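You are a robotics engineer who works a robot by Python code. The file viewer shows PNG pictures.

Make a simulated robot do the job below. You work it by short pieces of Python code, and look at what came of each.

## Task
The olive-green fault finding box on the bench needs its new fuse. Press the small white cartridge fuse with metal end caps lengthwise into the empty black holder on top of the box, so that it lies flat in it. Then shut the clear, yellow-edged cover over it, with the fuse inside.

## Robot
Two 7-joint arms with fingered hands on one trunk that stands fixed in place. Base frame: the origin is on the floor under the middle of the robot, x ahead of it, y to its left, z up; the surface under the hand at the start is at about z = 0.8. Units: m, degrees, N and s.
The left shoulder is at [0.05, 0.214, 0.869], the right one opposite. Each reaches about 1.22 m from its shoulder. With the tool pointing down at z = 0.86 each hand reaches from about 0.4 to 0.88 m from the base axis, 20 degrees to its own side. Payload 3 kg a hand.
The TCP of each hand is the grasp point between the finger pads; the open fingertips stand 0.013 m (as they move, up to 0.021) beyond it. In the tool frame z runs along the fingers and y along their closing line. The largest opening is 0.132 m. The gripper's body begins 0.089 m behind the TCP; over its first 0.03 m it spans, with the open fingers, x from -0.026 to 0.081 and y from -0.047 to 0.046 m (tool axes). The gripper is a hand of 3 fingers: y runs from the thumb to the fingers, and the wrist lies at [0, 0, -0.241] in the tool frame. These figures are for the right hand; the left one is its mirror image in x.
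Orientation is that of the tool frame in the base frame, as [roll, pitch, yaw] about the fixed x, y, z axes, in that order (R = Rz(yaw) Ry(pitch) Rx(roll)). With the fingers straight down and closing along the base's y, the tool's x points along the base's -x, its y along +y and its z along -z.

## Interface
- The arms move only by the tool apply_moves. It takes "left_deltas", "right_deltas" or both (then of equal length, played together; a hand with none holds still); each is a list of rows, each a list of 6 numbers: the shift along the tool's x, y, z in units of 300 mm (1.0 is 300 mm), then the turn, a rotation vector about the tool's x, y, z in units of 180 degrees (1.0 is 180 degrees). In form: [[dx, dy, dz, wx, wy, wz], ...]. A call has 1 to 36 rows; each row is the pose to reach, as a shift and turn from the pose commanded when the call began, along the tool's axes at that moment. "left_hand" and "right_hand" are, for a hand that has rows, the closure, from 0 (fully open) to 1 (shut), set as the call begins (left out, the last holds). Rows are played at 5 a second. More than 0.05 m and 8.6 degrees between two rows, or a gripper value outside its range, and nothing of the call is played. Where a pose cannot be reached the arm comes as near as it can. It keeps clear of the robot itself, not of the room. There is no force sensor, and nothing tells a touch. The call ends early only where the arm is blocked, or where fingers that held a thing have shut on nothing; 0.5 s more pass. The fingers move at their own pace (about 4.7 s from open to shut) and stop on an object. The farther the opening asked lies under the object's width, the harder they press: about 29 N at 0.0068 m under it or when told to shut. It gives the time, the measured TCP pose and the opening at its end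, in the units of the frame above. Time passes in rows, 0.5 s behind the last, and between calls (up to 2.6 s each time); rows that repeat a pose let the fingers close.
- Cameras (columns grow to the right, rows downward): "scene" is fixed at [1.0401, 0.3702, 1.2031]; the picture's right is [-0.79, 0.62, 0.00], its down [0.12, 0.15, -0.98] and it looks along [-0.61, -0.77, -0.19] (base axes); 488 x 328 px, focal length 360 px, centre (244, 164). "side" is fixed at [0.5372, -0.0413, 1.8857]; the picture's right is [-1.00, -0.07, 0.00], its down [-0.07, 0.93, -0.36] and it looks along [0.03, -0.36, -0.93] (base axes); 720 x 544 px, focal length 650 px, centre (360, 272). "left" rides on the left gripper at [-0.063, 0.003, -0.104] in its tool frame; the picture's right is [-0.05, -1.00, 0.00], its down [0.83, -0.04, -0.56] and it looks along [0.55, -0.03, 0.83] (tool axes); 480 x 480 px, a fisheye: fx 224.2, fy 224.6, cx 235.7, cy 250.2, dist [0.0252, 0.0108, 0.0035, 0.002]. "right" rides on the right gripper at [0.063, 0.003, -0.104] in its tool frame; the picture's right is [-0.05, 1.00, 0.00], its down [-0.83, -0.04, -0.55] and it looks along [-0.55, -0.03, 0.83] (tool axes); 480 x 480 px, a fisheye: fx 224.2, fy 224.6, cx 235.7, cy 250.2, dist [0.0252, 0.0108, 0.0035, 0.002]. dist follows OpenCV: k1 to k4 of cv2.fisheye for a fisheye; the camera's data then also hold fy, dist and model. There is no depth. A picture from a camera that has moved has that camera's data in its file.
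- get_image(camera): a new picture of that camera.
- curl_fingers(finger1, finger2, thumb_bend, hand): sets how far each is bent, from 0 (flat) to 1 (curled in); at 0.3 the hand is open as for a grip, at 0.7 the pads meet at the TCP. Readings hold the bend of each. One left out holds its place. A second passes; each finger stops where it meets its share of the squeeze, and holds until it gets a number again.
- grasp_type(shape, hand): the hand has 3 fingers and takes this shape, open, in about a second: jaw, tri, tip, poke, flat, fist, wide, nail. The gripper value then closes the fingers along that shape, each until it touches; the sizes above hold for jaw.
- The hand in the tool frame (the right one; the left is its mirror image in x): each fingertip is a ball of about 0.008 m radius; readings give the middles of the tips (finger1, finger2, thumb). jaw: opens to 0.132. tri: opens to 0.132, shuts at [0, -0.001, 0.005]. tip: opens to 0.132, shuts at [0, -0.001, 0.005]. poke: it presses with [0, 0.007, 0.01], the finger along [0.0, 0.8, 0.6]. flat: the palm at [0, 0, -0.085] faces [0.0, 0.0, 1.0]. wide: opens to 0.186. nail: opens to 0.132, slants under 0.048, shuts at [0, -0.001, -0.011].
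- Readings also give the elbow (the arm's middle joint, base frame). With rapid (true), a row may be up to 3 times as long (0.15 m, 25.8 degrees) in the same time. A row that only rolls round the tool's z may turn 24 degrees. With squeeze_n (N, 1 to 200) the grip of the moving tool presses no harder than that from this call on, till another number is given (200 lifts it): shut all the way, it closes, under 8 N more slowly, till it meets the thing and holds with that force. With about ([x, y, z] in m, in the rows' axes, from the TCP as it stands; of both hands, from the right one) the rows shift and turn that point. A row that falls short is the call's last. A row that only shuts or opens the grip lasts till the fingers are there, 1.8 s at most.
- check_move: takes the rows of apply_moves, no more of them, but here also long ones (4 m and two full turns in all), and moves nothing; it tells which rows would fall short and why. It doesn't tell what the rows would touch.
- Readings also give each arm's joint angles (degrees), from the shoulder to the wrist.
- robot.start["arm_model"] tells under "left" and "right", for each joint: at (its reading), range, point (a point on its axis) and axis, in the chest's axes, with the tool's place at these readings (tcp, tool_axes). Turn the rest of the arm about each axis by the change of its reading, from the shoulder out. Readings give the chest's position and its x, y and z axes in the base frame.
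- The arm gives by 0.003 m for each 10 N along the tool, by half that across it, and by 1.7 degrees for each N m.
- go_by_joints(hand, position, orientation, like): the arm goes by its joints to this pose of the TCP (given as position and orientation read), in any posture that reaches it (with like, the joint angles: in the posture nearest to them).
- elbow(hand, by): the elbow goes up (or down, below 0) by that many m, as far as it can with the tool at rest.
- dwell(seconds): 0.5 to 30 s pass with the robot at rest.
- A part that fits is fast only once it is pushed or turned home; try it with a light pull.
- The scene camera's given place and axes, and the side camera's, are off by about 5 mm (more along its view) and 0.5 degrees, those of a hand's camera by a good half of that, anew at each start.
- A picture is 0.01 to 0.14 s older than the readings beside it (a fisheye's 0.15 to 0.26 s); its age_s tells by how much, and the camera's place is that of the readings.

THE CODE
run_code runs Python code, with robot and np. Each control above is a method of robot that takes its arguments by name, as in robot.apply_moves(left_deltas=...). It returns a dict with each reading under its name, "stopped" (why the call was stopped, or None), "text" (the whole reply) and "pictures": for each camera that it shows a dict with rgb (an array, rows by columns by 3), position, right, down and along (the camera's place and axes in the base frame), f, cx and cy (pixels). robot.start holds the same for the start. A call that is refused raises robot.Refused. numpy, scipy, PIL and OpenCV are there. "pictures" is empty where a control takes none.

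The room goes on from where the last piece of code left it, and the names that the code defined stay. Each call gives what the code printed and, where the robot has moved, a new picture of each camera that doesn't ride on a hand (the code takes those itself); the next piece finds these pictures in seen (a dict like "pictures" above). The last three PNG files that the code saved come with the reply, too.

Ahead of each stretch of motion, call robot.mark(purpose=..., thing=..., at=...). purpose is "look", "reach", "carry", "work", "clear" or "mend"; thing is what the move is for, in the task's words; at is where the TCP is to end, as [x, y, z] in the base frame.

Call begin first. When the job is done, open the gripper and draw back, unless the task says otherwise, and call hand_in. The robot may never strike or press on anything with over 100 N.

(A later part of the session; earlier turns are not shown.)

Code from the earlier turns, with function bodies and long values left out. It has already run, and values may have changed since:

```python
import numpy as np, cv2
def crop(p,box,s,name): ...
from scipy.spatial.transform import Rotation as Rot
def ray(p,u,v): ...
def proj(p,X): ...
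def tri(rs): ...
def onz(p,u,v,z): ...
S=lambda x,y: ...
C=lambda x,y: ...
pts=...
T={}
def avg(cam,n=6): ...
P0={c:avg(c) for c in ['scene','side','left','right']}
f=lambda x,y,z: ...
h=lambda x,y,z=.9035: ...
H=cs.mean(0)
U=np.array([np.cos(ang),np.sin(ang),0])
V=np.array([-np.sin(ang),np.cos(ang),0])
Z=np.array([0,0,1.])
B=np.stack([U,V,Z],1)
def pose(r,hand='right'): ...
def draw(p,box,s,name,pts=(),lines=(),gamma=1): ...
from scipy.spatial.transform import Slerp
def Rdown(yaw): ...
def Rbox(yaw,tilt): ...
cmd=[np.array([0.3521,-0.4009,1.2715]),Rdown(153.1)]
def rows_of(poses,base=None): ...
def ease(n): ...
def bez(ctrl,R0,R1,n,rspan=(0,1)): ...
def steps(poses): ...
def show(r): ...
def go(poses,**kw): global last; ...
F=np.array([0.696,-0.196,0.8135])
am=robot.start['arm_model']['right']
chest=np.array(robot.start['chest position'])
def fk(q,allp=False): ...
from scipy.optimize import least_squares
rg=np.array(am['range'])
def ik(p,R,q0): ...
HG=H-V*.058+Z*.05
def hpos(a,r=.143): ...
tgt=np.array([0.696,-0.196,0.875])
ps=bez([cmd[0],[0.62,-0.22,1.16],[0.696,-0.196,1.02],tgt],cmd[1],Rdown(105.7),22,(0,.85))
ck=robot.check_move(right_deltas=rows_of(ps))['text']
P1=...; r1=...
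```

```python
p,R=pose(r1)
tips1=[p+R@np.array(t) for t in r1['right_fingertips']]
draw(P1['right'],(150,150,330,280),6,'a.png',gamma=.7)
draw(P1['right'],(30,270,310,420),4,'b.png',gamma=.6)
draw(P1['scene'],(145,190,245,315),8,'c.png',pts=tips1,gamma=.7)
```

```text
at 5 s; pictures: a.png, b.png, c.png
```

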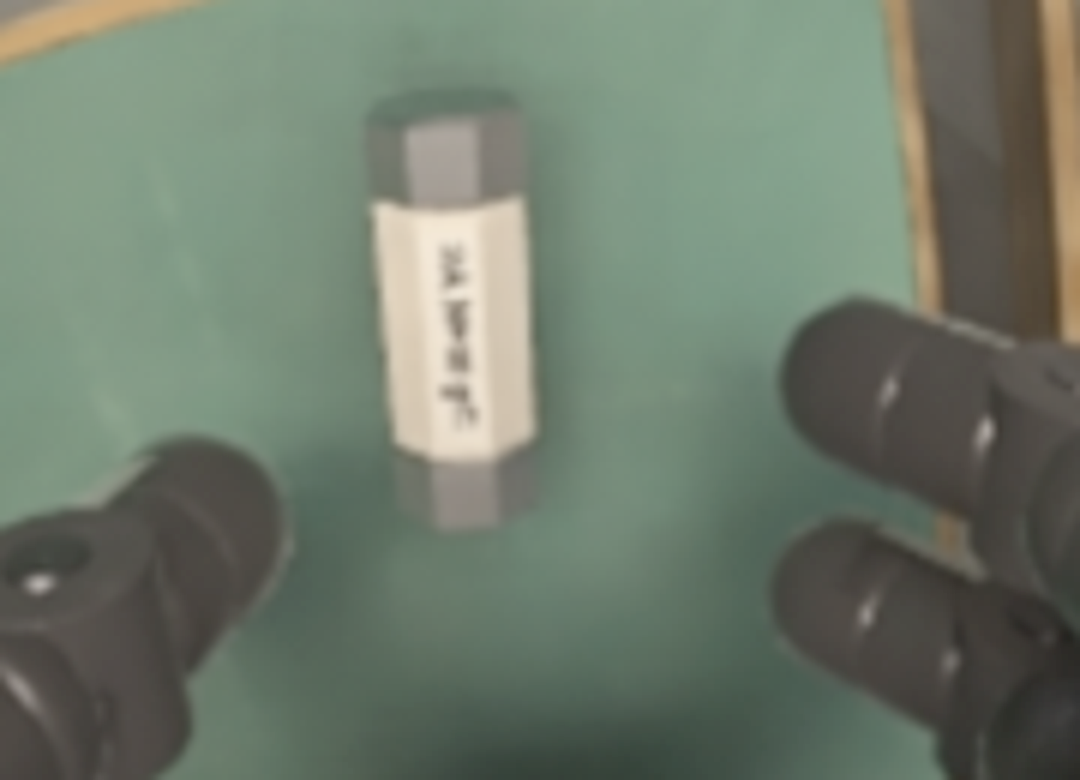

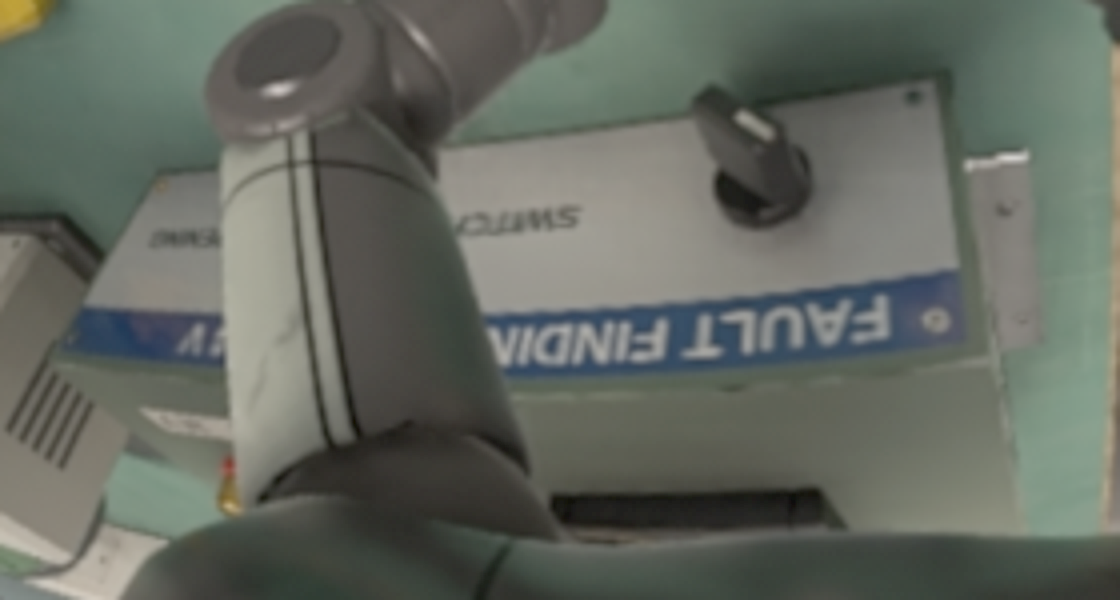

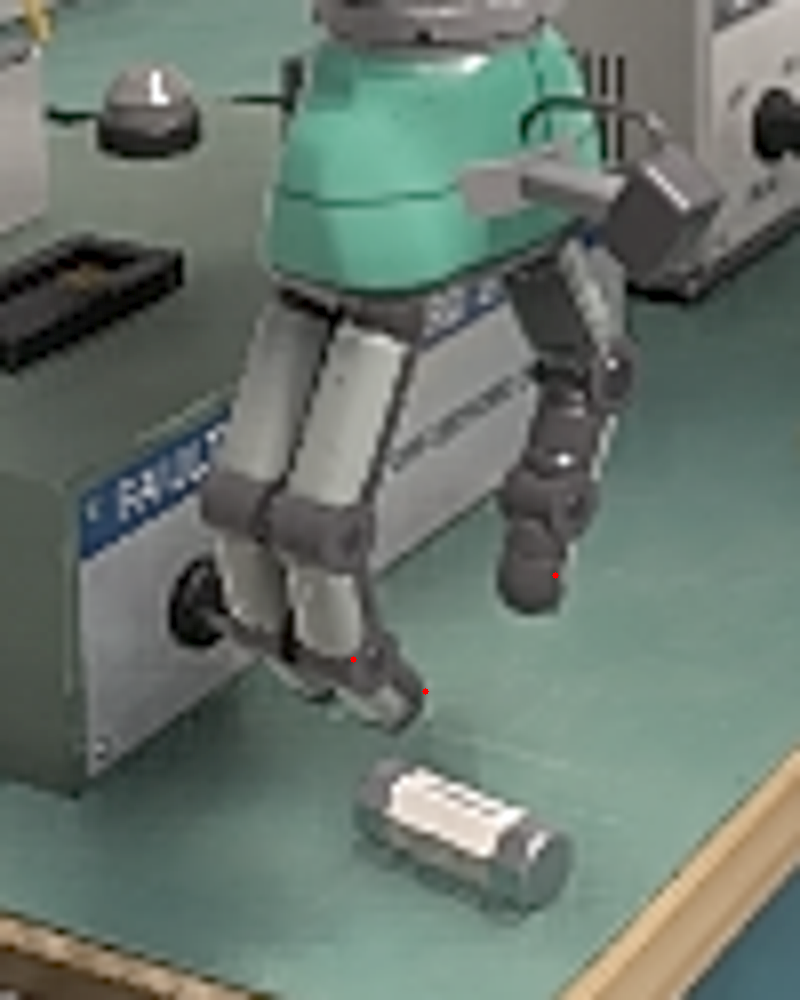

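```python
draw(P0['left'],(230,0,430,130),5,'d.png',gamma=.7)
draw(P0['right'],(90,180,400,300),4,'e.png',gamma=.5)
draw(P0['scene'],(180,275,230,315),20,'f.png',gamma=.8)
```

```text
at 5 s; pictures: d.png, e.png, f.png
```

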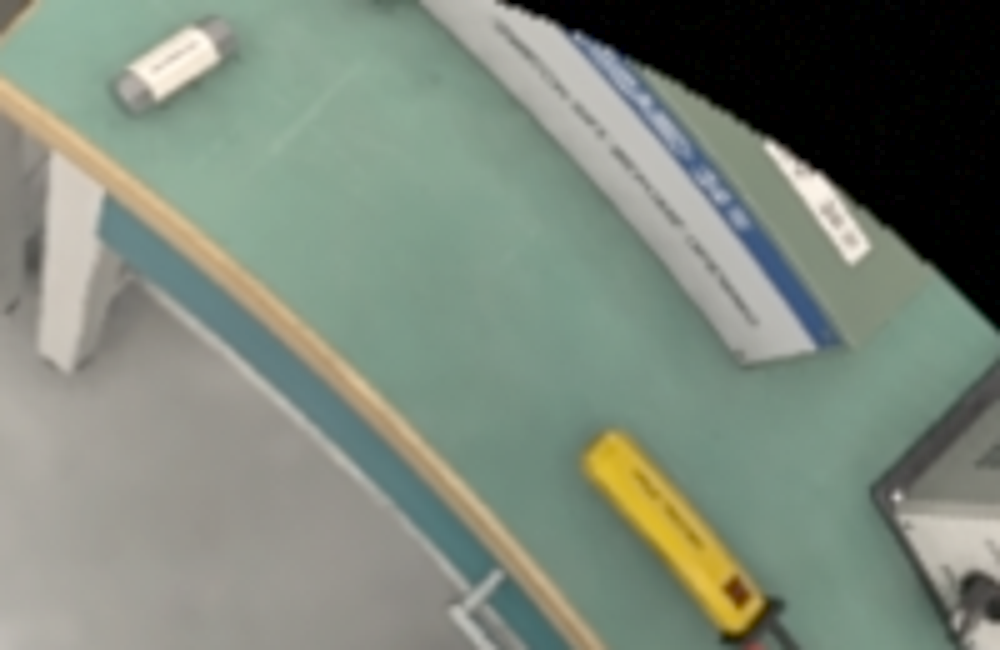

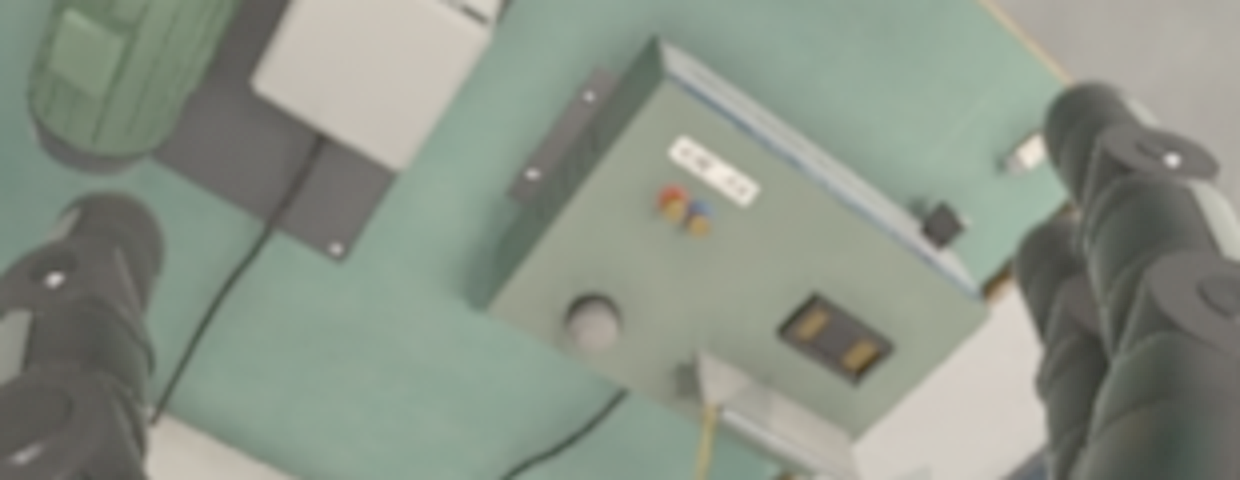

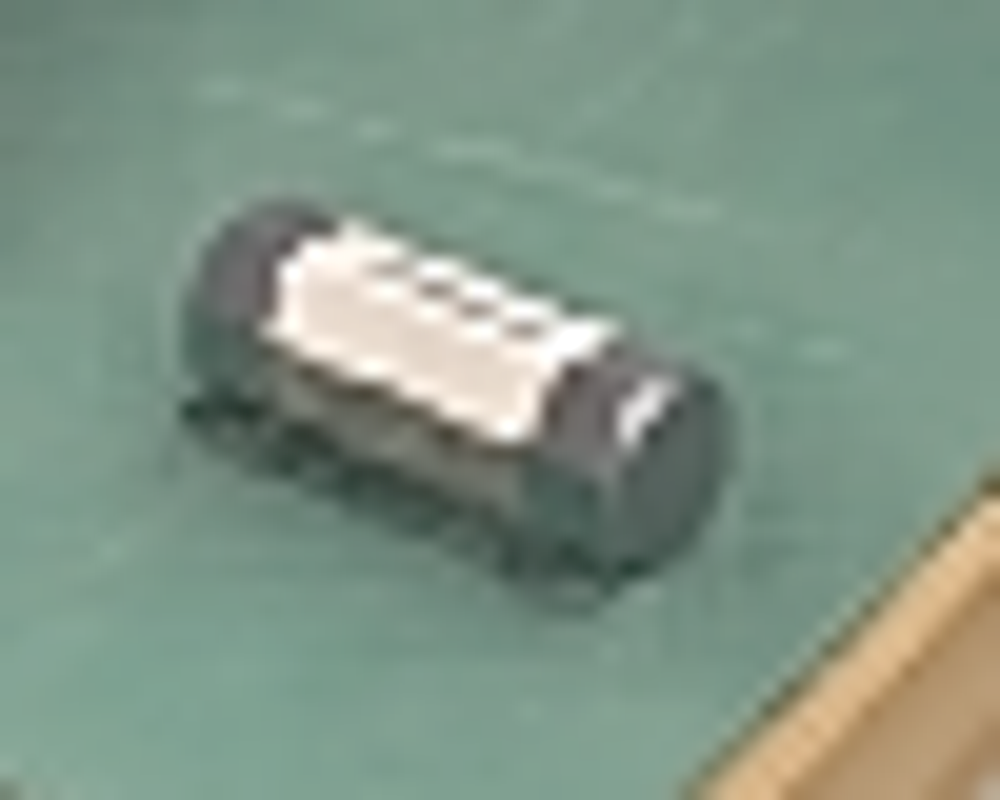

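```python
views={'side':('side',P0['side']),'scene':('scene',P0['scene']),'L0':('left',P0['left']),'R0':('right',P0['right']),'R1':('right',P1['right'])}
obs=[];known={}
def add(view,o,s,d,sig=.5):
    for k,(x,y) in d.items(): obs.append((view,k,o[0]+x/s,o[1]+y/s,sig))
add('side',(160,140),4,{k:v[0] for k,v in pts.items() if k not in('fuse','lamp','post','hBL','hBR','hFL','hFR')},.7)
add('scene',(70,125),5,{k:v[1] for k,v in pts.items() if k not in('fuse','lamp','post')},.7)
add('side',(230,245),14,dict(hBL=(122,408),hBR=(770,172),hFR=(893,480),hFL=(240,728)),.4)
add('side',(240,380),14,dict(fA=(385,285),fB=(432,582)),.4)
add('scene',(180,275),20,dict(fA=(322,240),fB=(590,345)),.4)
add('R1',(150,150),6,dict(fA=(463,460),fB=(445,210)),.4)
add('L0',(230,0),5,dict(fA=(205,33),fB=(140,75),boxFR=(852,350),boxFRbot=(745,367)))
add('R1',(150,150),6,dict(t1_2=(207,515),t1_0=(862,378),t1_1=(845,592)),1)
add('R0',(90,180),4,dict(t0_2=(110,245),t0_0=(1098,133),t0_1=(1058,268)),1.5)
add('scene',(145,190),8,dict(t1_2=(531,582),t1_0=(393,699),t1_1=(320,668)),.6)
add('scene',(320,0),9,dict(l0_2=(262,745),l0_0=(597,720),l0_1=(714,722)),.7)
add('scene',(230,0),10,dict(t0_2=(291,755),t0_1=(386,730),t0_0=(471,732)),.7)
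add('side',(480,20),4,dict(t0_1=(115,840),t0_0=(192,885)),1)
add('R1',(30,270),4,dict(boxFL=(993,357),boxFR=(45,362),boxFLbot=(948,72),boxFRbot=(157,174)),.8)
add('R0',(90,180),4,dict(boxFL=(988,307),boxFR=(668,78),boxFRbot=(657,35)),.7)
add('side',(160,140),4,dict(boxFRbot=(957,622)),.7);add('scene',(70,125),5,dict(boxFRbot=(765,575)),.7)
add('R0',(200,170),5,dict(hFR=(470,417),hFL=(568,485),hBL=(522,532),hBR=(422,467),covR=(312,755),covL=(527,840),covLf=(610,820),covRf=(395,725),handR=(392,828),handL=(527,878),hingeR=(340,560),hingeL=(533,660)),.6)
def addtips(pre,r,hand='right'):
    p,R=pose(r,hand)
    for i,t in enumerate(r[hand+'_fingertips']):
        t=np.array(t);t[0]=[.012,-.012,0][i]*(1 if hand=='right' else -1);known[f'{pre}_{i}']=p+R@t
addtips('t0',robot.start);addtips('l0',robot.start,'left');addtips('t1',r1)
cams=['side','scene','left','right']
def corr(p,d):
    M=np.stack([p['right'],p['down'],p['along']],1);M2=M@Rot.from_rotvec(d[3:]).as_matrix()
    q=dict(p);q['position']=p['position']+M@d[:3];q['right'],q['down'],q['along']=M2.T;return q
def ba():
    global D,X
    names=sorted({o[1] for o in obs if o[1] not in known})
    x0=[tri([ray(views[o[0]][1],o[2],o[3]) for o in obs if o[1]==n])[0] for n in names]
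    sg=np.array([[.005,.005,.01]+[np.radians(.5)]*3]*2+[[.003,.003,.004]+[np.radians(.3)]*3]*2)
    def res(x):
        d=x[:24].reshape(4,6);Xs=dict(zip(names,x[24:].reshape(-1,3)));Xs.update(known)
        vs={k:corr(p,d[cams.index(c)]) for k,(c,p) in views.items()}
        return np.concatenate([(proj(vs[v],Xs[k])[0]-[a,b])/s for v,k,a,b,s in obs]+[(d/sg).ravel()])
    s=least_squares(res,np.r_[np.zeros(24),np.ravel(x0)],loss='soft_l1',f_scale=2,x_scale=.001)
    D=dict(zip(cams,s.x[:24].reshape(4,6)));X=dict(zip(names,s.x[24:].reshape(-1,3)))
    sd=np.sqrt(np.diag(np.linalg.inv(s.jac.T@s.jac)))[24:].reshape(-1,3)
    for c in cams: print(c,D[c][:3],np.degrees(D[c][3:]))
    for n,e in zip(names,sd): print(n,X[n],e)
    rr=s.fun[:-24].reshape(-1,2);print('rms',np.sqrt((rr**2).mean()),[(o[:2],e.round(1)) for o,e in zip(obs,rr) if abs(e).max()>2])
ba()
d=X['fB']-X['fA'];print((X['fA']+X['fB'])/2,np.degrees(np.arctan2(d[1],d[0])))
c1=corr(P1['right'],D['right'])
zt=(X['fA'][2]+X['fB'][2])/2
g=lambda x,y,z:onz(c1,150+x/6,150+y/6,z)
a,b=g(468,529,zt),g(441,122,zt);print(a,b,(a+b)/2,np.linalg.norm(a-b),np.degrees(np.arctan2(*(b-a)[1::-1])))
print(np.linalg.norm(g(372,203,zt-.006)-g(525,197,zt-.006)),np.linalg.norm(g(393,440,zt-.006)-g(537,433,zt-.006)))
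```

```text
side [ 0.0028 -0.0029  0.0008] [0.0788 0.3452 0.1007]
scene [ 0.0022 -0.0003 -0.0018] [ 0.2338  0.2367 -0.3656]
left [ 0.0025  0.0017 -0.0001] [-0.1102  0.1328  0.1976]
right [-0.0028  0.0009 -0.0005] [-0.2463  0.1186  0.011 ]
boxFL [ 0.7513 -0.2922  0.8889] [0.0008 0.0012 0.0011]
boxFLbot [ 0.7515 -0.2933  0.8016] [0.0008 0.0014 0.0016]
boxFR [ 0.4838 -0.4214  0.8893] [0.001  0.0012 0.0012]
boxFRbot [ 0.4853 -0.4211  0.8039] [0.0011 0.0013 0.0015]
covL [ 0.8156 -0.4586  1.0544] [0.0012 0.0014 0.0015]
covLf [ 0.7927 -0.4113  1.0743] [0.0011 0.0013 0.0015]
covR [ 0.6838 -0.5228  1.0561] [0.0012 0.0014 0.0016]
covRf [ 0.6604 -0.4751  1.0741] [0.0011 0.0012 0.0015]
fA [ 0.6928 -0.2195  0.82  ] [0.0004 0.0008 0.0012]
fB [ 0.6833 -0.1857  0.8207] [0.0004 0.0006 0.0012]
hBL [ 0.7509 -0.4042  0.9027] [0.0009 0.0012 0.0017]
hBR [ 0.6795 -0.4389  0.9023] [0.001  0.0012 0.0018]
hFL [ 0.7326 -0.3671  0.9021] [0.0008 0.0011 0.0017]
hFR [ 0.6615 -0.4023  0.9017] [0.0009 0.0011 0.0018]
handL [ 0.7821 -0.4576  1.0956] [0.0012 0.0014 0.0015]
handR [ 0.703  -0.496   1.0954] [0.0012 0.0013 0.0015]
hingeL [ 0.7991 -0.4235  0.9521] [0.0011 0.0015 0.0017]
hingeR [ 0.6662 -0.4871  0.9536] [0.0013 0.0015 0.0019]
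rms 0.5852977709301663 []
[ 0.688  -0.2026  0.8204] 105.60921999504616
[ 0.6955 -0.2297  0.8204] [ 0.6807 -0.1752  0.8204] [ 0.6881 -0.2024  0.8204] 0.05647159938462516 105.1876999362621
0.019311601663169836 0.01979389715914031
at 5 s; pictures: none, as the robot has not moved
```

```python
G=np.array([0.6883,-0.2025,0.8180])
robot.mark(purpose='reach',thing='white cartridge fuse',at=G.tolist())
r=go(bez([cmd[0],G+[0,0,.035],G],cmd[1],Rdown(105.4),7,(0,.6)),right_hand=0.74)
Pa=avg('right',2);ra=r
p,R=pose(r)
if not r['stopped'] and np.linalg.norm(p-G)<.002:
    r=go([tuple(cmd)]*2,right_hand=1.0,squeeze_n=12)
r2=r;P2={c:avg(c) for c in ['scene','right']}
draw(Pa,(130,140,350,320),4,'a.png',gamma=.7)
draw(P2['right'],(130,140,350,320),5,'b.png',gamma=.7)
draw(P2['scene'],(155,230,245,320),10,'c.png',gamma=.7)
```

```text
stopped None {'time': 6.7, 'right_position': [0.6879, -0.2025, 0.8179], 'right_orientation': [-179.9, 0.0, 105.2], 'right_width': 0.0347, 'right_shape': 'jaw', 'right_bend': [0.6, 0.6, 0.59], 'right_fingertips': [[0.0116, 0.0249, 0.0051], [-0.0122, 0.0252, 0.0047], [0.0001, -0.0256, 0.0038]], 'right_joint angles': [10.9, 15.7, -10.7, 18.1, 16.8, 19.9, -18.8], 'right_elbow': [0.4956, -0.1897, 1.2597], "right joints allow a turn about the tool's z of": [190.0, -160.0]}
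meas-cmd [-0.0004  0.     -0.0001] [-0.0264  0.0965 -0.2   ]
stopped None {'time': 8.2, 'right_position': [0.6878, -0.2025, 0.8179], 'right_orientation': [-179.9, 0.1, 105.2], 'right_width': 0.0181, 'right_shape': 'jaw', 'right_bend': [0.66, 0.66, 0.64], 'right_fingertips': [[0.0124, 0.0149, 0.0053], [-0.0119, 0.0148, 0.0048], [-0.0001, -0.0185, 0.0034]], 'right_joint angles': [10.9, 15.7, -10.7, 18.1, 16.8, 19.9, -18.8], 'right_elbow': [0.4956, -0.1897, 1.2597], "right joints allow a turn about the tool's z of": [190.0, -160.0]}
meas-cmd [-0.0005  0.     -0.0001] [-0.1228  0.0701 -0.2001]
at 8 s; pictures: scene, side, a.png, b.png, c.png
```

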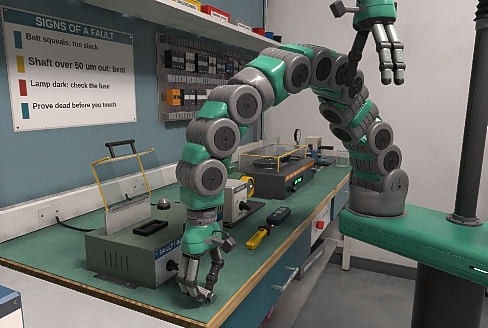

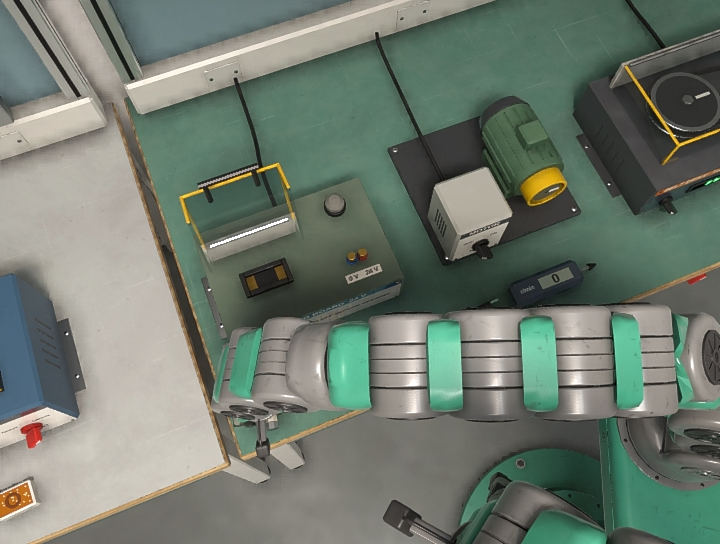

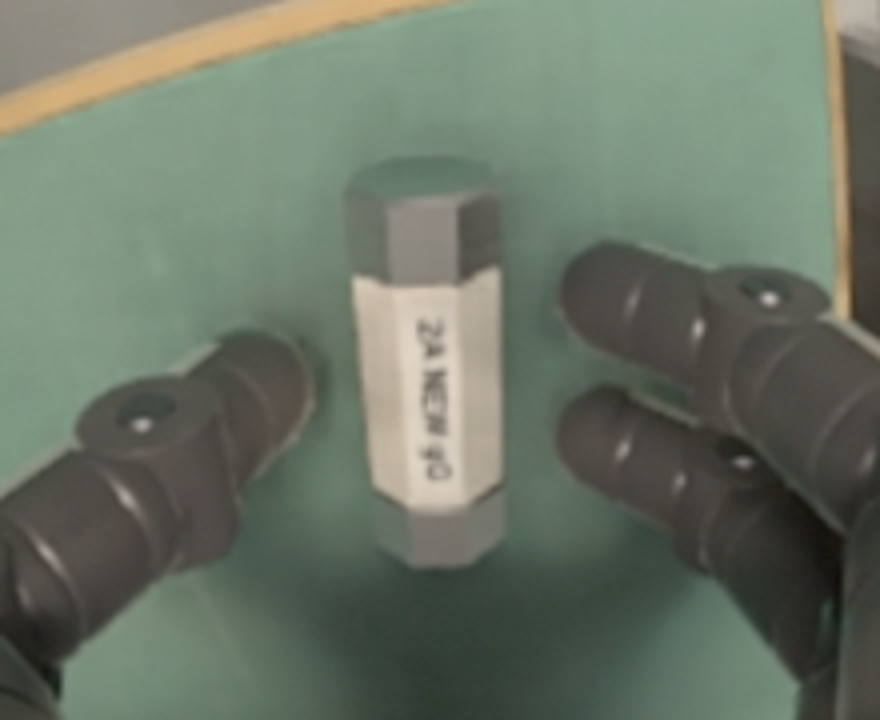

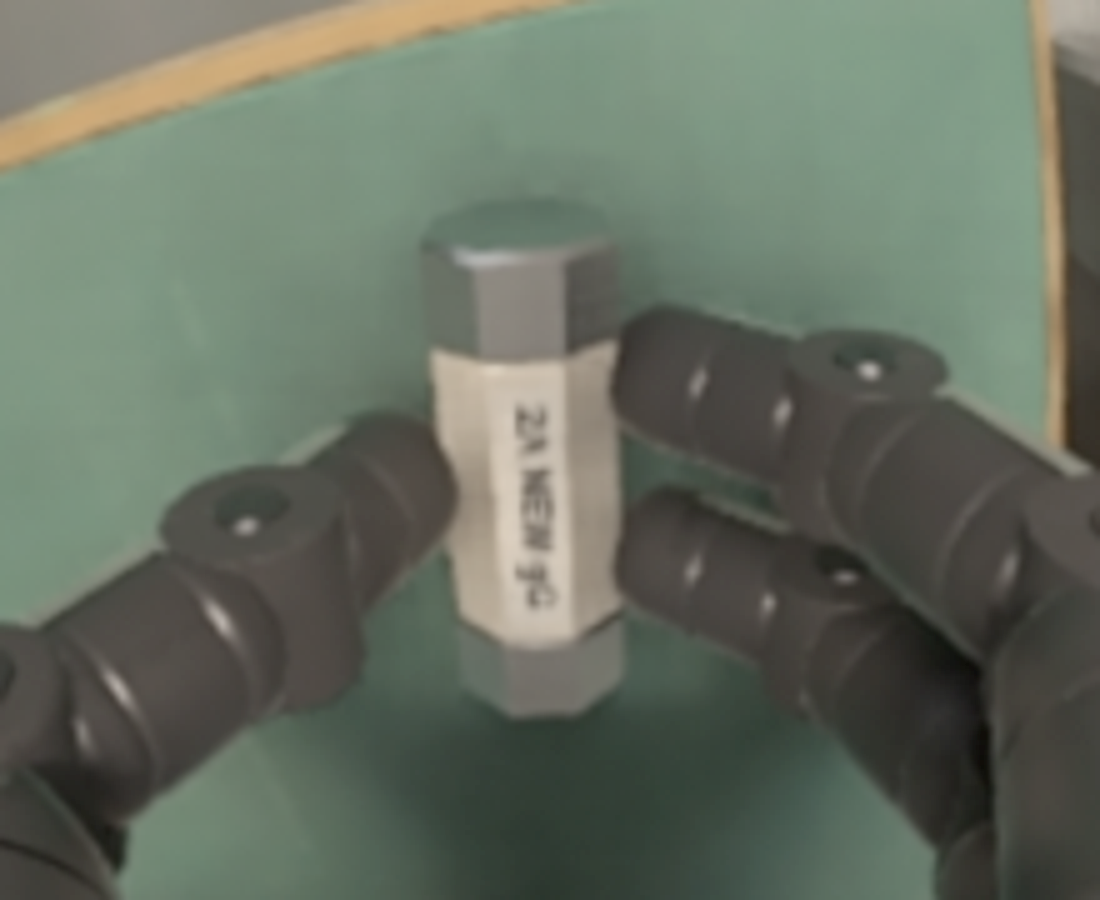

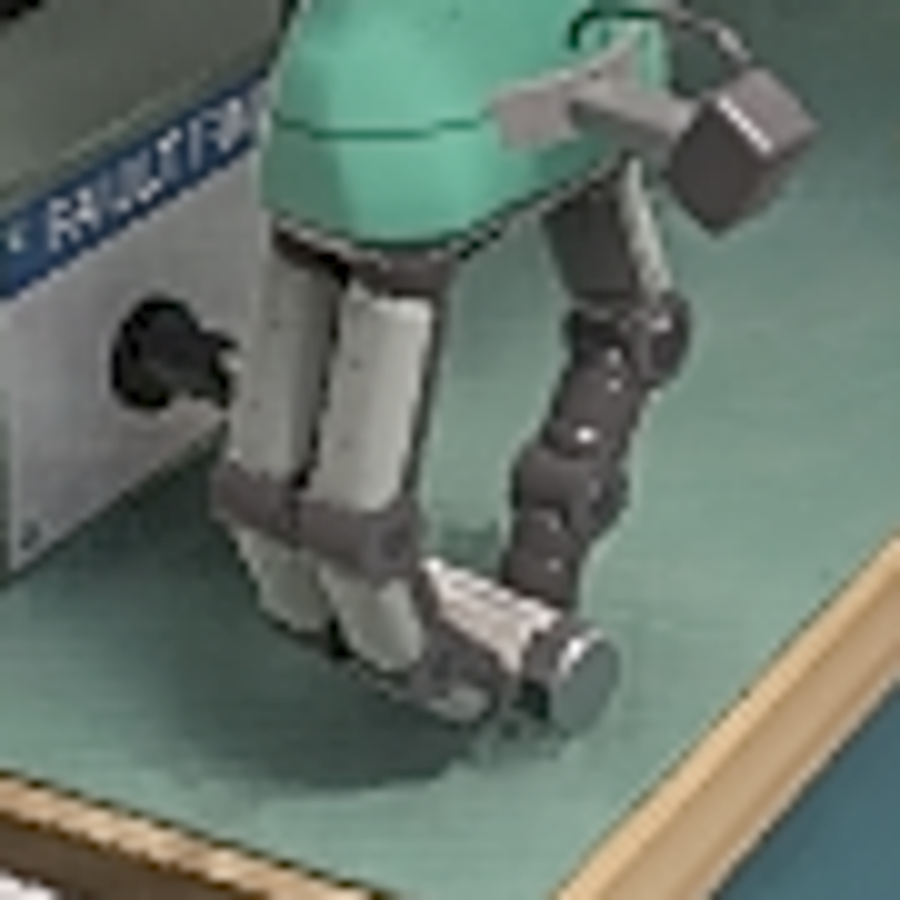

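```python
draw(P2['right'],(0,0,480,480),2,'a.png',gamma=.6)
p2,R2=pose(r2);c2=corr(P2['right'],D['right'])
views['Ra']=('right',Pa)
add('Ra',(130,140),4,dict(fA=(438,512),fB=(424,286),eA=(443,568),eB=(423,204)),.4)
add('R1',(150,150),6,dict(eA=(468,529),eB=(441,122)),.4)
ba()
def setframe():
    global U,V,B,H
    d=(X['hBL']-X['hBR'])+(X['hFL']-X['hFR'])+(X['boxFL']-X['boxFR'])+(X['covL']-X['covR'])+(X['covLf']-X['covRf'])
    a=np.arctan2(d[1],d[0]);U=np.array([np.cos(a),np.sin(a),0]);V=np.array([-np.sin(a),np.cos(a),0]);B=np.stack([U,V,Z],1)
    H=np.mean([X[k] for k in('hBL','hBR','hFL','hFR')],0);print('angle',np.degrees(a),H);return np.degrees(a)
YAW=setframe()
for k in X: print(k,(X[k]-H)@B)
cs_=corr(P0['side'],D['side']);cc_=corr(P0['scene'],D['scene'])
print('plate foot',(onz(cs_,160+207/4,140+487/4,.889)-H)@B,(onz(cs_,160+545/4,140+362/4,.889)-H)@B,(onz(cc_,70+188/5,125+552/5,.889)-H)@B)
def onplane(c,u,v,p0,n):
    o,d=ray(c,u,v);return o+d*((p0-o)@n)/(d@n)
c2=corr(P2['right'],D['right'])
for nm,u,v,x in [('dip',130+868/5,140+365/5,.021),('dip out',130+945/5,140+370/5,.021),('tdip',130+243/5,140+512/5,.009)]:
    print(nm,(onplane(c2,u,v,p2+R2[:,0]*x,R2[:,0])-p2)@R2)
```

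```text
side [ 0.0016 -0.002   0.0002] [0.1531 0.4462 0.082 ]
scene [ 0.0019  0.0003 -0.0023] [ 0.2549  0.2582 -0.4096]
left [ 0.0027  0.0022 -0.0001] [-0.1574  0.2106  0.1949]
right [-0.0024  0.0011 -0.0006] [-0.2103 -0.0602 -0.0873]
boxFL [ 0.7513 -0.2927  0.8885] [0.0008 0.0012 0.0011]
boxFLbot [ 0.7513 -0.294   0.8009] [0.0008 0.0014 0.0016]
boxFR [ 0.483  -0.4221  0.8896] [0.0009 0.0011 0.0012]
boxFRbot [ 0.4844 -0.4221  0.8039] [0.001  0.0013 0.0015]
covL [ 0.8156 -0.4593  1.0536] [0.0012 0.0014 0.0015]
covLf [ 0.7927 -0.412   1.0735] [0.0011 0.0013 0.0014]
covR [ 0.6836 -0.5236  1.0556] [0.0012 0.0013 0.0016]
covRf [ 0.6602 -0.4758  1.0736] [0.0011 0.0012 0.0015]
eA [ 0.6953 -0.2303  0.8197] [0.0005 0.0014 0.0018]
eB [ 0.6804 -0.1767  0.8153] [0.0004 0.0012 0.0037]
fA [ 0.6923 -0.2202  0.8191] [0.0004 0.0007 0.001 ]
fB [ 0.6827 -0.1862  0.819 ] [0.0004 0.0006 0.0011]
hBL [ 0.7506 -0.4051  0.9017] [0.0009 0.0012 0.0017]
hBR [ 0.6791 -0.4398  0.9014] [0.0009 0.0012 0.0018]
hFL [ 0.7323 -0.368   0.9011] [0.0008 0.0011 0.0017]
hFR [ 0.6611 -0.4032  0.9008] [0.0009 0.0011 0.0018]
handL [ 0.7821 -0.4582  1.095 ] [0.0012 0.0013 0.0014]
handR [ 0.7029 -0.4967  1.0949] [0.0012 0.0013 0.0014]
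hingeL [ 0.7989 -0.4244  0.9512] [0.0011 0.0015 0.0016]
hingeR [ 0.6659 -0.488   0.9528] [0.0013 0.0015 0.0018]
rms 0.63342160387705 [(('R1', 't1_0'), array([ 0.2, -2.1]))]
angle 25.870213038421724 [ 0.7058 -0.404   0.9012]
boxFL [ 0.0896  0.0804 -0.0127]
boxFLbot [ 0.0891  0.0792 -0.1003]
boxFR [-0.2083  0.0809 -0.0116]
boxFRbot [-0.2071  0.0804 -0.0974]
covL [ 0.0747 -0.0977  0.1524]
covLf [ 0.0748 -0.0451  0.1723]
covR [-0.0721 -0.0979  0.1543]
covRf [-0.0723 -0.0447  0.1724]
eA [ 0.0664  0.1609 -0.0816]
eB [ 0.0763  0.2156 -0.086 ]
fA [ 0.0681  0.1713 -0.0821]
fB [ 0.0743  0.2061 -0.0822]
hBL [ 0.0399 -0.0205  0.0004]
hBR [-0.0396 -0.0206  0.0002]
hFL [ 0.0396  0.0209 -0.0001]
hFR [-0.0399  0.0202 -0.0005]
handL [ 0.045  -0.0821  0.1938]
handR [-0.043  -0.0821  0.1937]
hingeL [ 0.0749 -0.0589  0.05  ]
hingeR [-0.0726 -0.0582  0.0516]
plate foot [ 0.075  -0.0637 -0.0122] [-0.0739 -0.0654 -0.0122] [ 0.0709 -0.0675 -0.0122]
dip [ 0.021   0.0298 -0.0133]
dip out [ 0.021   0.0368 -0.0145]
tdip [ 0.009  -0.0287 -0.0148]
at 8 s; pictures: a.png
```

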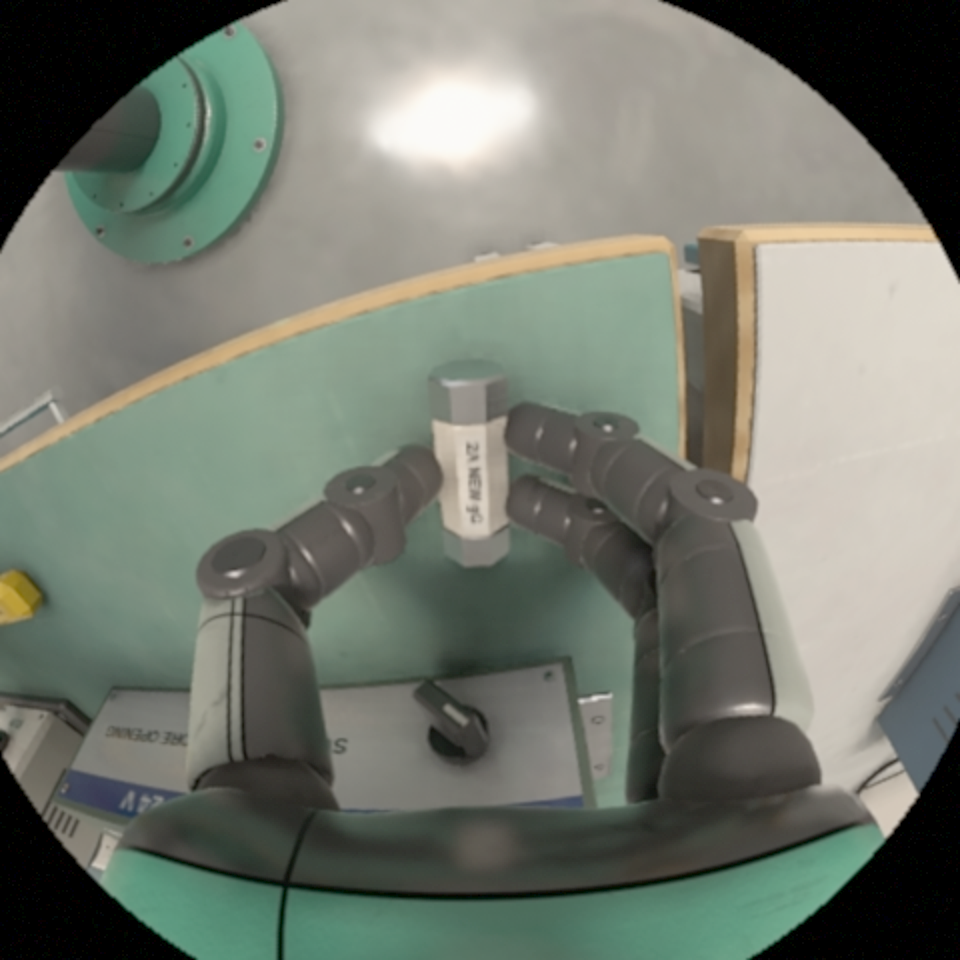

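```python
for nm,u,v,x in [('pip',713/2,492/2,.022),('pip out',757/2,500/2,.022),('tpip',240/2,555/2,.01)]:
    print(nm,(onplane(c2,u,v,p2+R2[:,0]*x,R2[:,0])-p2)@R2)
Rh=Rbox(YAW,3);ft=np.array([0,-.002,.008])
tgt=H+Z*.026-Rh@ft
ps=bez([cmd[0],cmd[0]+Z*.12,cmd[0]+Z*.17-V*.02,tgt+V*.04+Z*.035,tgt],cmd[1],Rh,20,(.15,.9))
print(steps(ps));
for p,R in ps: print((p-H)@B)
ck=robot.check_move(right_deltas=rows_of(ps))['text'];print(ck)
if 'every row' in ck and steps(ps)[1]<8.5:
    robot.mark(purpose='carry',thing='white cartridge fuse',at=(H+Z*.005-Rh@ft).tolist())
    r3=r=go(ps)
    P3={c:avg(c) for c in ['scene','side','right']}
    c3=corr(P3['right'],D['right'])
    draw(c3,(0,0,480,480),2,'a.png',gamma=.7)
    draw(c3,(160,130,320,310),6,'b.png',gamma=.5,pts=[X[k] for k in('hBL','hBR','hFL','hFR')])
    draw(P3['scene'],(80,120,210,250),8,'c.png',gamma=.7)
```

```text
pip [ 0.022   0.0417 -0.0431]
pip out [ 0.022   0.0495 -0.0462]
tpip [ 0.01   -0.0481 -0.0413]
(np.float64(0.02339046971477414), np.float64(7.9311708023286736))
[ 0.0722  0.189  -0.081 ]
[ 0.0722  0.1889 -0.0744]
[ 0.0722  0.1887 -0.0642]
[ 0.0721  0.1882 -0.0506]
[ 0.0718  0.187  -0.0343]
[ 0.0711  0.1844 -0.0158]
[0.0694 0.1794 0.0041]
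[0.0661 0.1705 0.024 ]
[0.0604 0.1566 0.0412]
[0.0524 0.1383 0.0533]
[0.0434 0.1177 0.0599]
[0.0342 0.0969 0.0624]
[0.0255 0.0767 0.0618]
[0.0176 0.0578 0.0591]
[0.011  0.0408 0.0549]
[0.0059 0.0261 0.0498]
[0.0024 0.0141 0.0444]
[0.0006 0.0054 0.0394]
[0.     0.0002 0.0356]
[-0.     -0.0016  0.0341]
every row is in reach
right fingertips at the last pose, as now bent (base frame): [[0.724, -0.414, 0.931], [0.702, -0.424, 0.931], [0.699, -0.389, 0.931]]
stopped None {'time': 12.5, 'right_position': [0.7067, -0.4062, 0.9345], 'right_orientation': [177.1, 0.2, 26.1], 'right_width': 0.0178, 'right_shape': 'jaw', 'right_bend': [0.66, 0.66, 0.64], 'right_fingertips': [[0.0124, 0.0149, 0.0053], [-0.0119, 0.0148, 0.0048], [-0.0003, -0.0169, 0.0024]], 'right_joint angles': [27.5, 15.6, -9.0, 12.6, 10.0, 26.6, 48.3], 'right_elbow': [0.4717, -0.3226, 1.3073], "right joints allow a turn about the tool's z of": [120.0, -220.0]}
meas-cmd [ 0.0002 -0.0007 -0.0008] [0.0023 0.2236 0.2296]
at 13 s; pictures: scene, side, a.png, b.png, c.png
```

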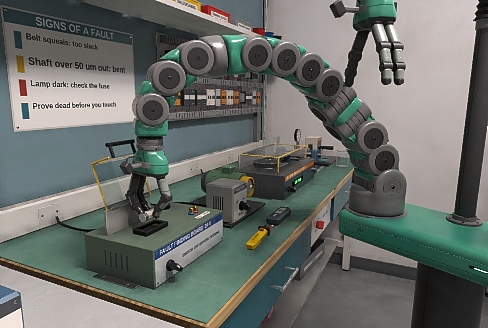

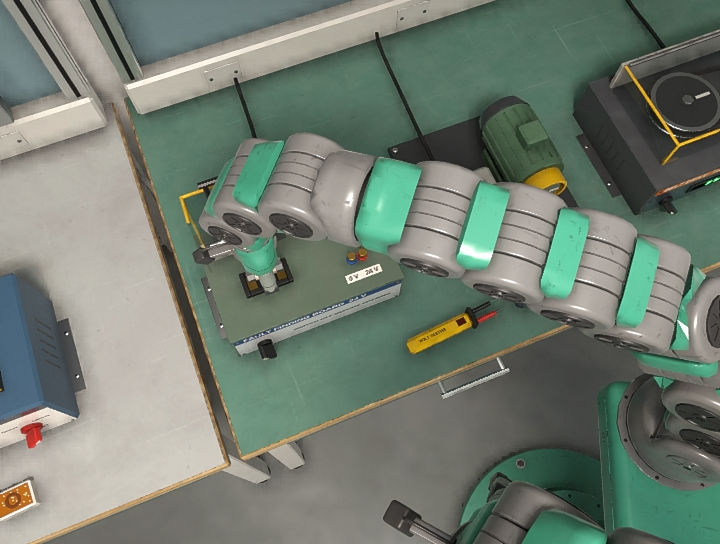

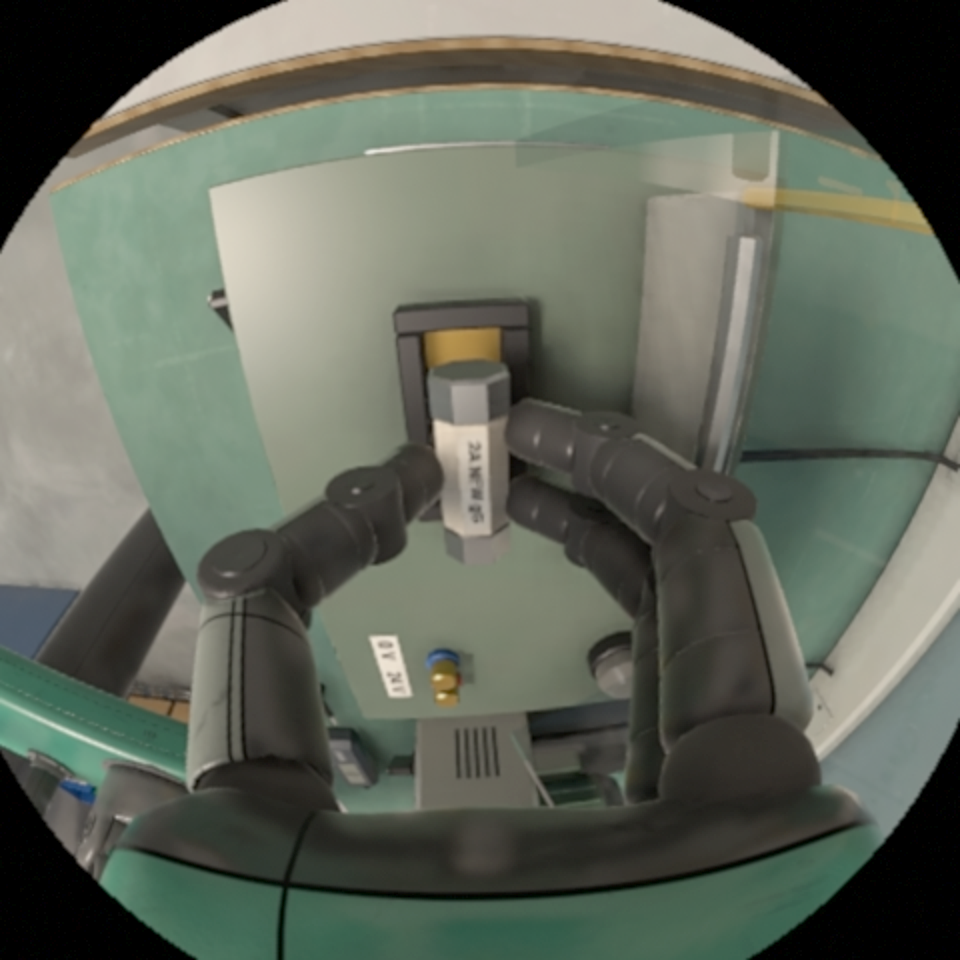

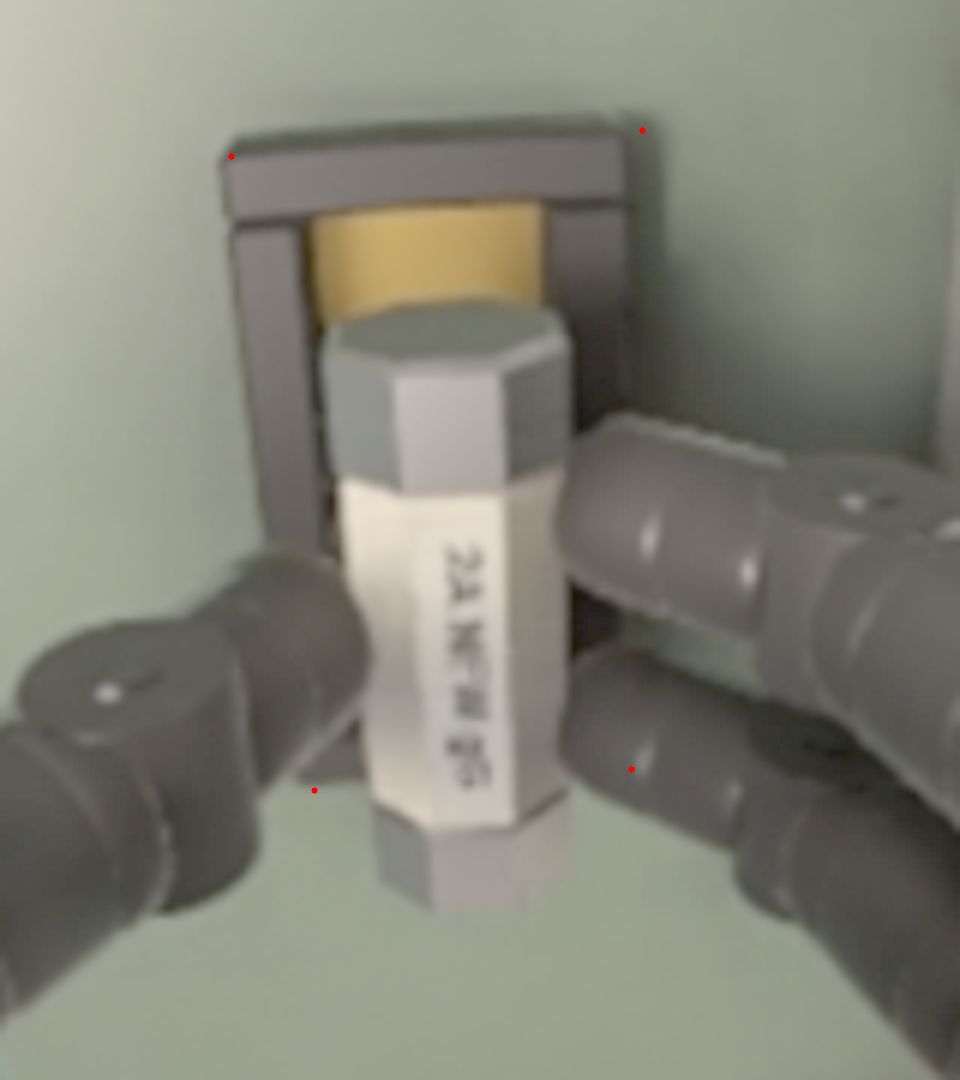

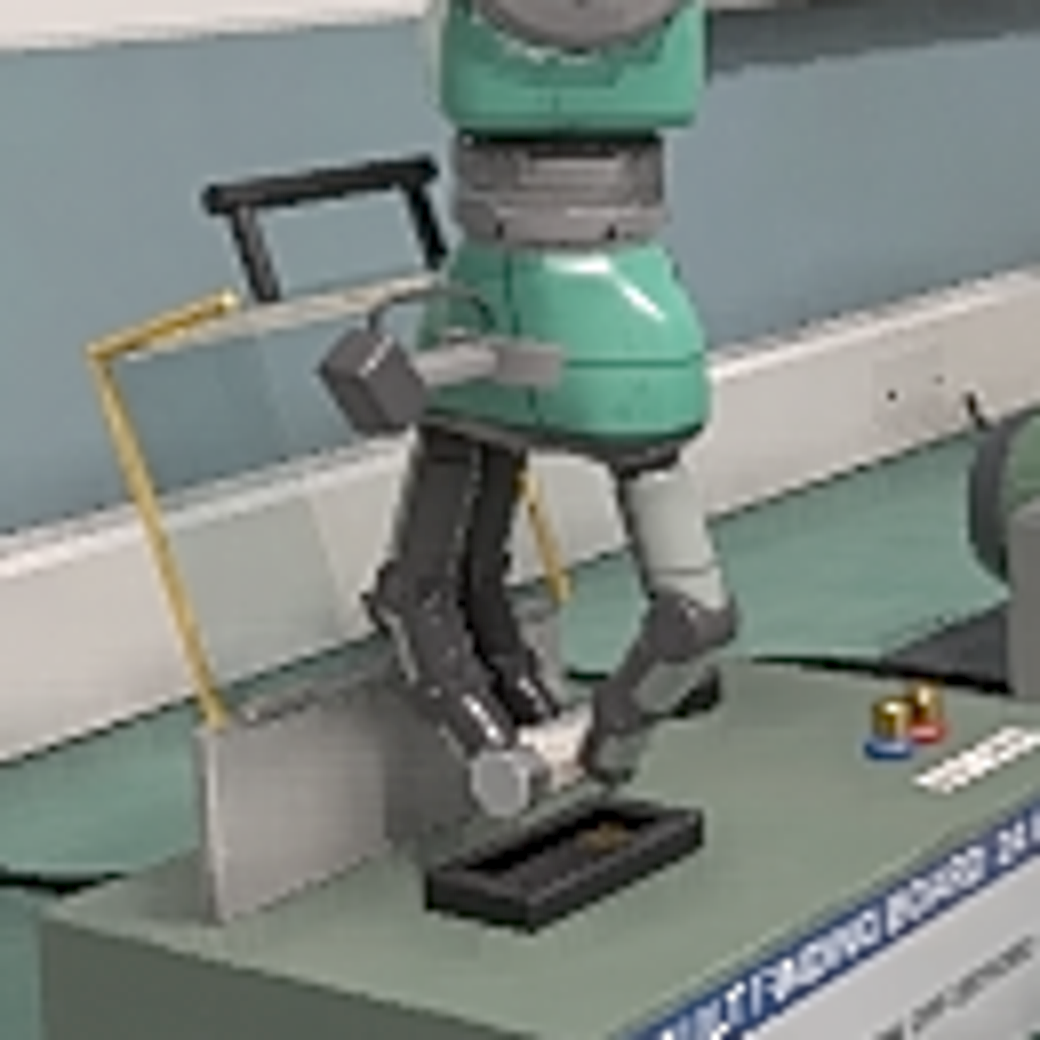

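```python
views['R3']=('right',P3['right'])
add('R3',(160,130),6,dict(hFL=(222,160),hBL=(626,136),hFR=(300,782)),.5)
add('R3',(0,0),2,dict(boxFL=(211,189),boxFR=(365,718)),.7)
ba();YAW=setframe()
c3=corr(P3['right'],D['right']);cc_=corr(P3['scene'],D['scene']);cs_=corr(P3['side'],D['side']);p3,R3=pose(r3)
for q in [(222,160),(626,136),(300,782),(230,225),(628,200),(300,222),(550,205),(322,550),(265,545)]: print(q,(onz(c3,160+q[0]/6,130+q[1]/6,H[2])-H)@B)
fo=[((1,0,-1,0),(395,377)),((1,0,1,0),(499,372)),((1,0,-1,1),(323,355)),((1,0,1,1),(571,340)),((1,1,-1,0),(402,495)),((1,1,1,0),(505,492)),((1,1,-1,1),(335,478)),((1,1,1,1),(571,465)),((-1,1,-1,0),(428,832)),((-1,1,1,0),(513,828)),((-1,0,-1,0),(435,910)),((-1,0,1,0),(517,908)),((-1,0,-1,1),(380,878)),((-1,0,1,1),(573,868))]
def fpt(x,k):
    e,inner,s,sh=k;L,l,Dm=x[6:9];a=Dm/2;b=a*.4142
    q=np.array([e*(l if inner else L)/2,-s*(a if sh else b),b if sh else a])
    return H+B@(x[:3]+Rot.from_rotvec(x[3:6]).apply(q))
def fres(x):
    r=[(proj(c3,fpt(x,k))[0]-[160+u/6,130+v/6])/.5 for k,(u,v) in fo]
    r.append((proj(cc_,H+B@(x[:3]+Rot.from_rotvec(x[3:6]).apply([x[6]/2,0,0])))[0]-[80+493/8,120+785/8])/.5)
    r.append([(x[8]-.020)/.0005,(x[6]-.0565)/.001]);return np.concatenate(r)
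s=least_squares(fres,[0,0,.026,0,0,0,.057,.035,.02],x_scale=.001);xf=s.x;print(xf[:3],np.degrees(xf[3:6]),xf[6:],s.fun.round(1))
print('in tool',(H+B@xf[:3]-p3)@R3)
draw(P3['side'],(220,230,320,320),10,'a.png',gamma=.7)
```

```text
side [ 0.0025 -0.0033  0.0018] [0.0405 0.3861 0.0881]
scene [ 0.0014  0.0002 -0.0018] [ 0.2462  0.3103 -0.4174]
left [0.0026 0.002  0.    ] [-0.1491  0.1763  0.1886]
right [-0.0024  0.0012 -0.001 ] [-0.1566 -0.0012 -0.0782]
boxFL [ 0.7513 -0.2929  0.8882] [0.0005 0.0006 0.0008]
boxFLbot [ 0.7513 -0.2931  0.8015] [0.0008 0.0012 0.0016]
boxFR [ 0.4832 -0.4216  0.8895] [0.0008 0.0008 0.001 ]
boxFRbot [ 0.4846 -0.4212  0.804 ] [0.0009 0.0012 0.0015]
covL [ 0.8152 -0.4586  1.0536] [0.0011 0.0013 0.0015]
covLf [ 0.7923 -0.4114  1.0735] [0.001  0.0012 0.0014]
covR [ 0.6834 -0.5228  1.0555] [0.0011 0.0012 0.0016]
covRf [ 0.66   -0.4751  1.0736] [0.001  0.0011 0.0015]
eA [ 0.6954 -0.2299  0.82  ] [0.0004 0.0013 0.0018]
eB [ 0.6804 -0.1763  0.8157] [0.0004 0.0012 0.0037]
fA [ 0.6923 -0.2197  0.8196] [0.0003 0.0006 0.0009]
fB [ 0.6827 -0.1858  0.8195] [0.0004 0.0005 0.0011]
hBL [ 0.7499 -0.4038  0.9026] [0.0004 0.0006 0.0015]
hBR [ 0.679  -0.4389  0.9016] [0.0008 0.001  0.0018]
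hFL [ 0.732  -0.3672  0.9015] [0.0004 0.0004 0.0012]
hFR [ 0.6612 -0.4017  0.9002] [0.0006 0.0005 0.001 ]
handL [ 0.7817 -0.4576  1.095 ] [0.0011 0.0012 0.0014]
handR [ 0.7026 -0.4959  1.0949] [0.0011 0.0012 0.0014]
hingeL [ 0.7986 -0.4236  0.9513] [0.001  0.0013 0.0016]
hingeR [ 0.6657 -0.4872  0.9529] [0.0012 0.0014 0.0018]
rms 0.6517479091995428 [(('R1', 'fB'), array([-2.1, -1.2])), (('R0', 'boxFL'), array([1.3, 2.1]))]
angle 25.837618431992 [ 0.7055 -0.4029  0.9014]
(222, 160) [0.0393 0.0206 0.    ]
(626, 136) [ 0.0393 -0.0202  0.    ]
(300, 782) [-0.0381  0.0205  0.    ]
(230, 225) [0.0325 0.0205 0.    ]
(628, 200) [ 0.0326 -0.0204  0.    ]
(300, 222) [0.0321 0.0133 0.    ]
(550, 205) [ 0.0323 -0.0123  0.    ]
(322, 550) [-0.0057  0.0144  0.    ]
(265, 545) [-0.0045  0.0208  0.    ]
[-0.0005 -0.0003  0.0271] [-2.6632 -0.9488  0.1873] [0.0564 0.035  0.0201] [-0.6 -0.4  0.4 -0.5  0.4  0.1 -0.5  1.   0.2  1.4 -0.1  0.7  0.3 -1.6 -0.  -1.   0.2 -0.3  0.8 -0.3  0.   0.9  0.2  0.4 -0.3 -0.6 -0.5 -0.   2.1 -0.7  0.3
 -0.1]
in tool [-0.     -0.0035  0.0058]
at 13 s; pictures: a.png
```

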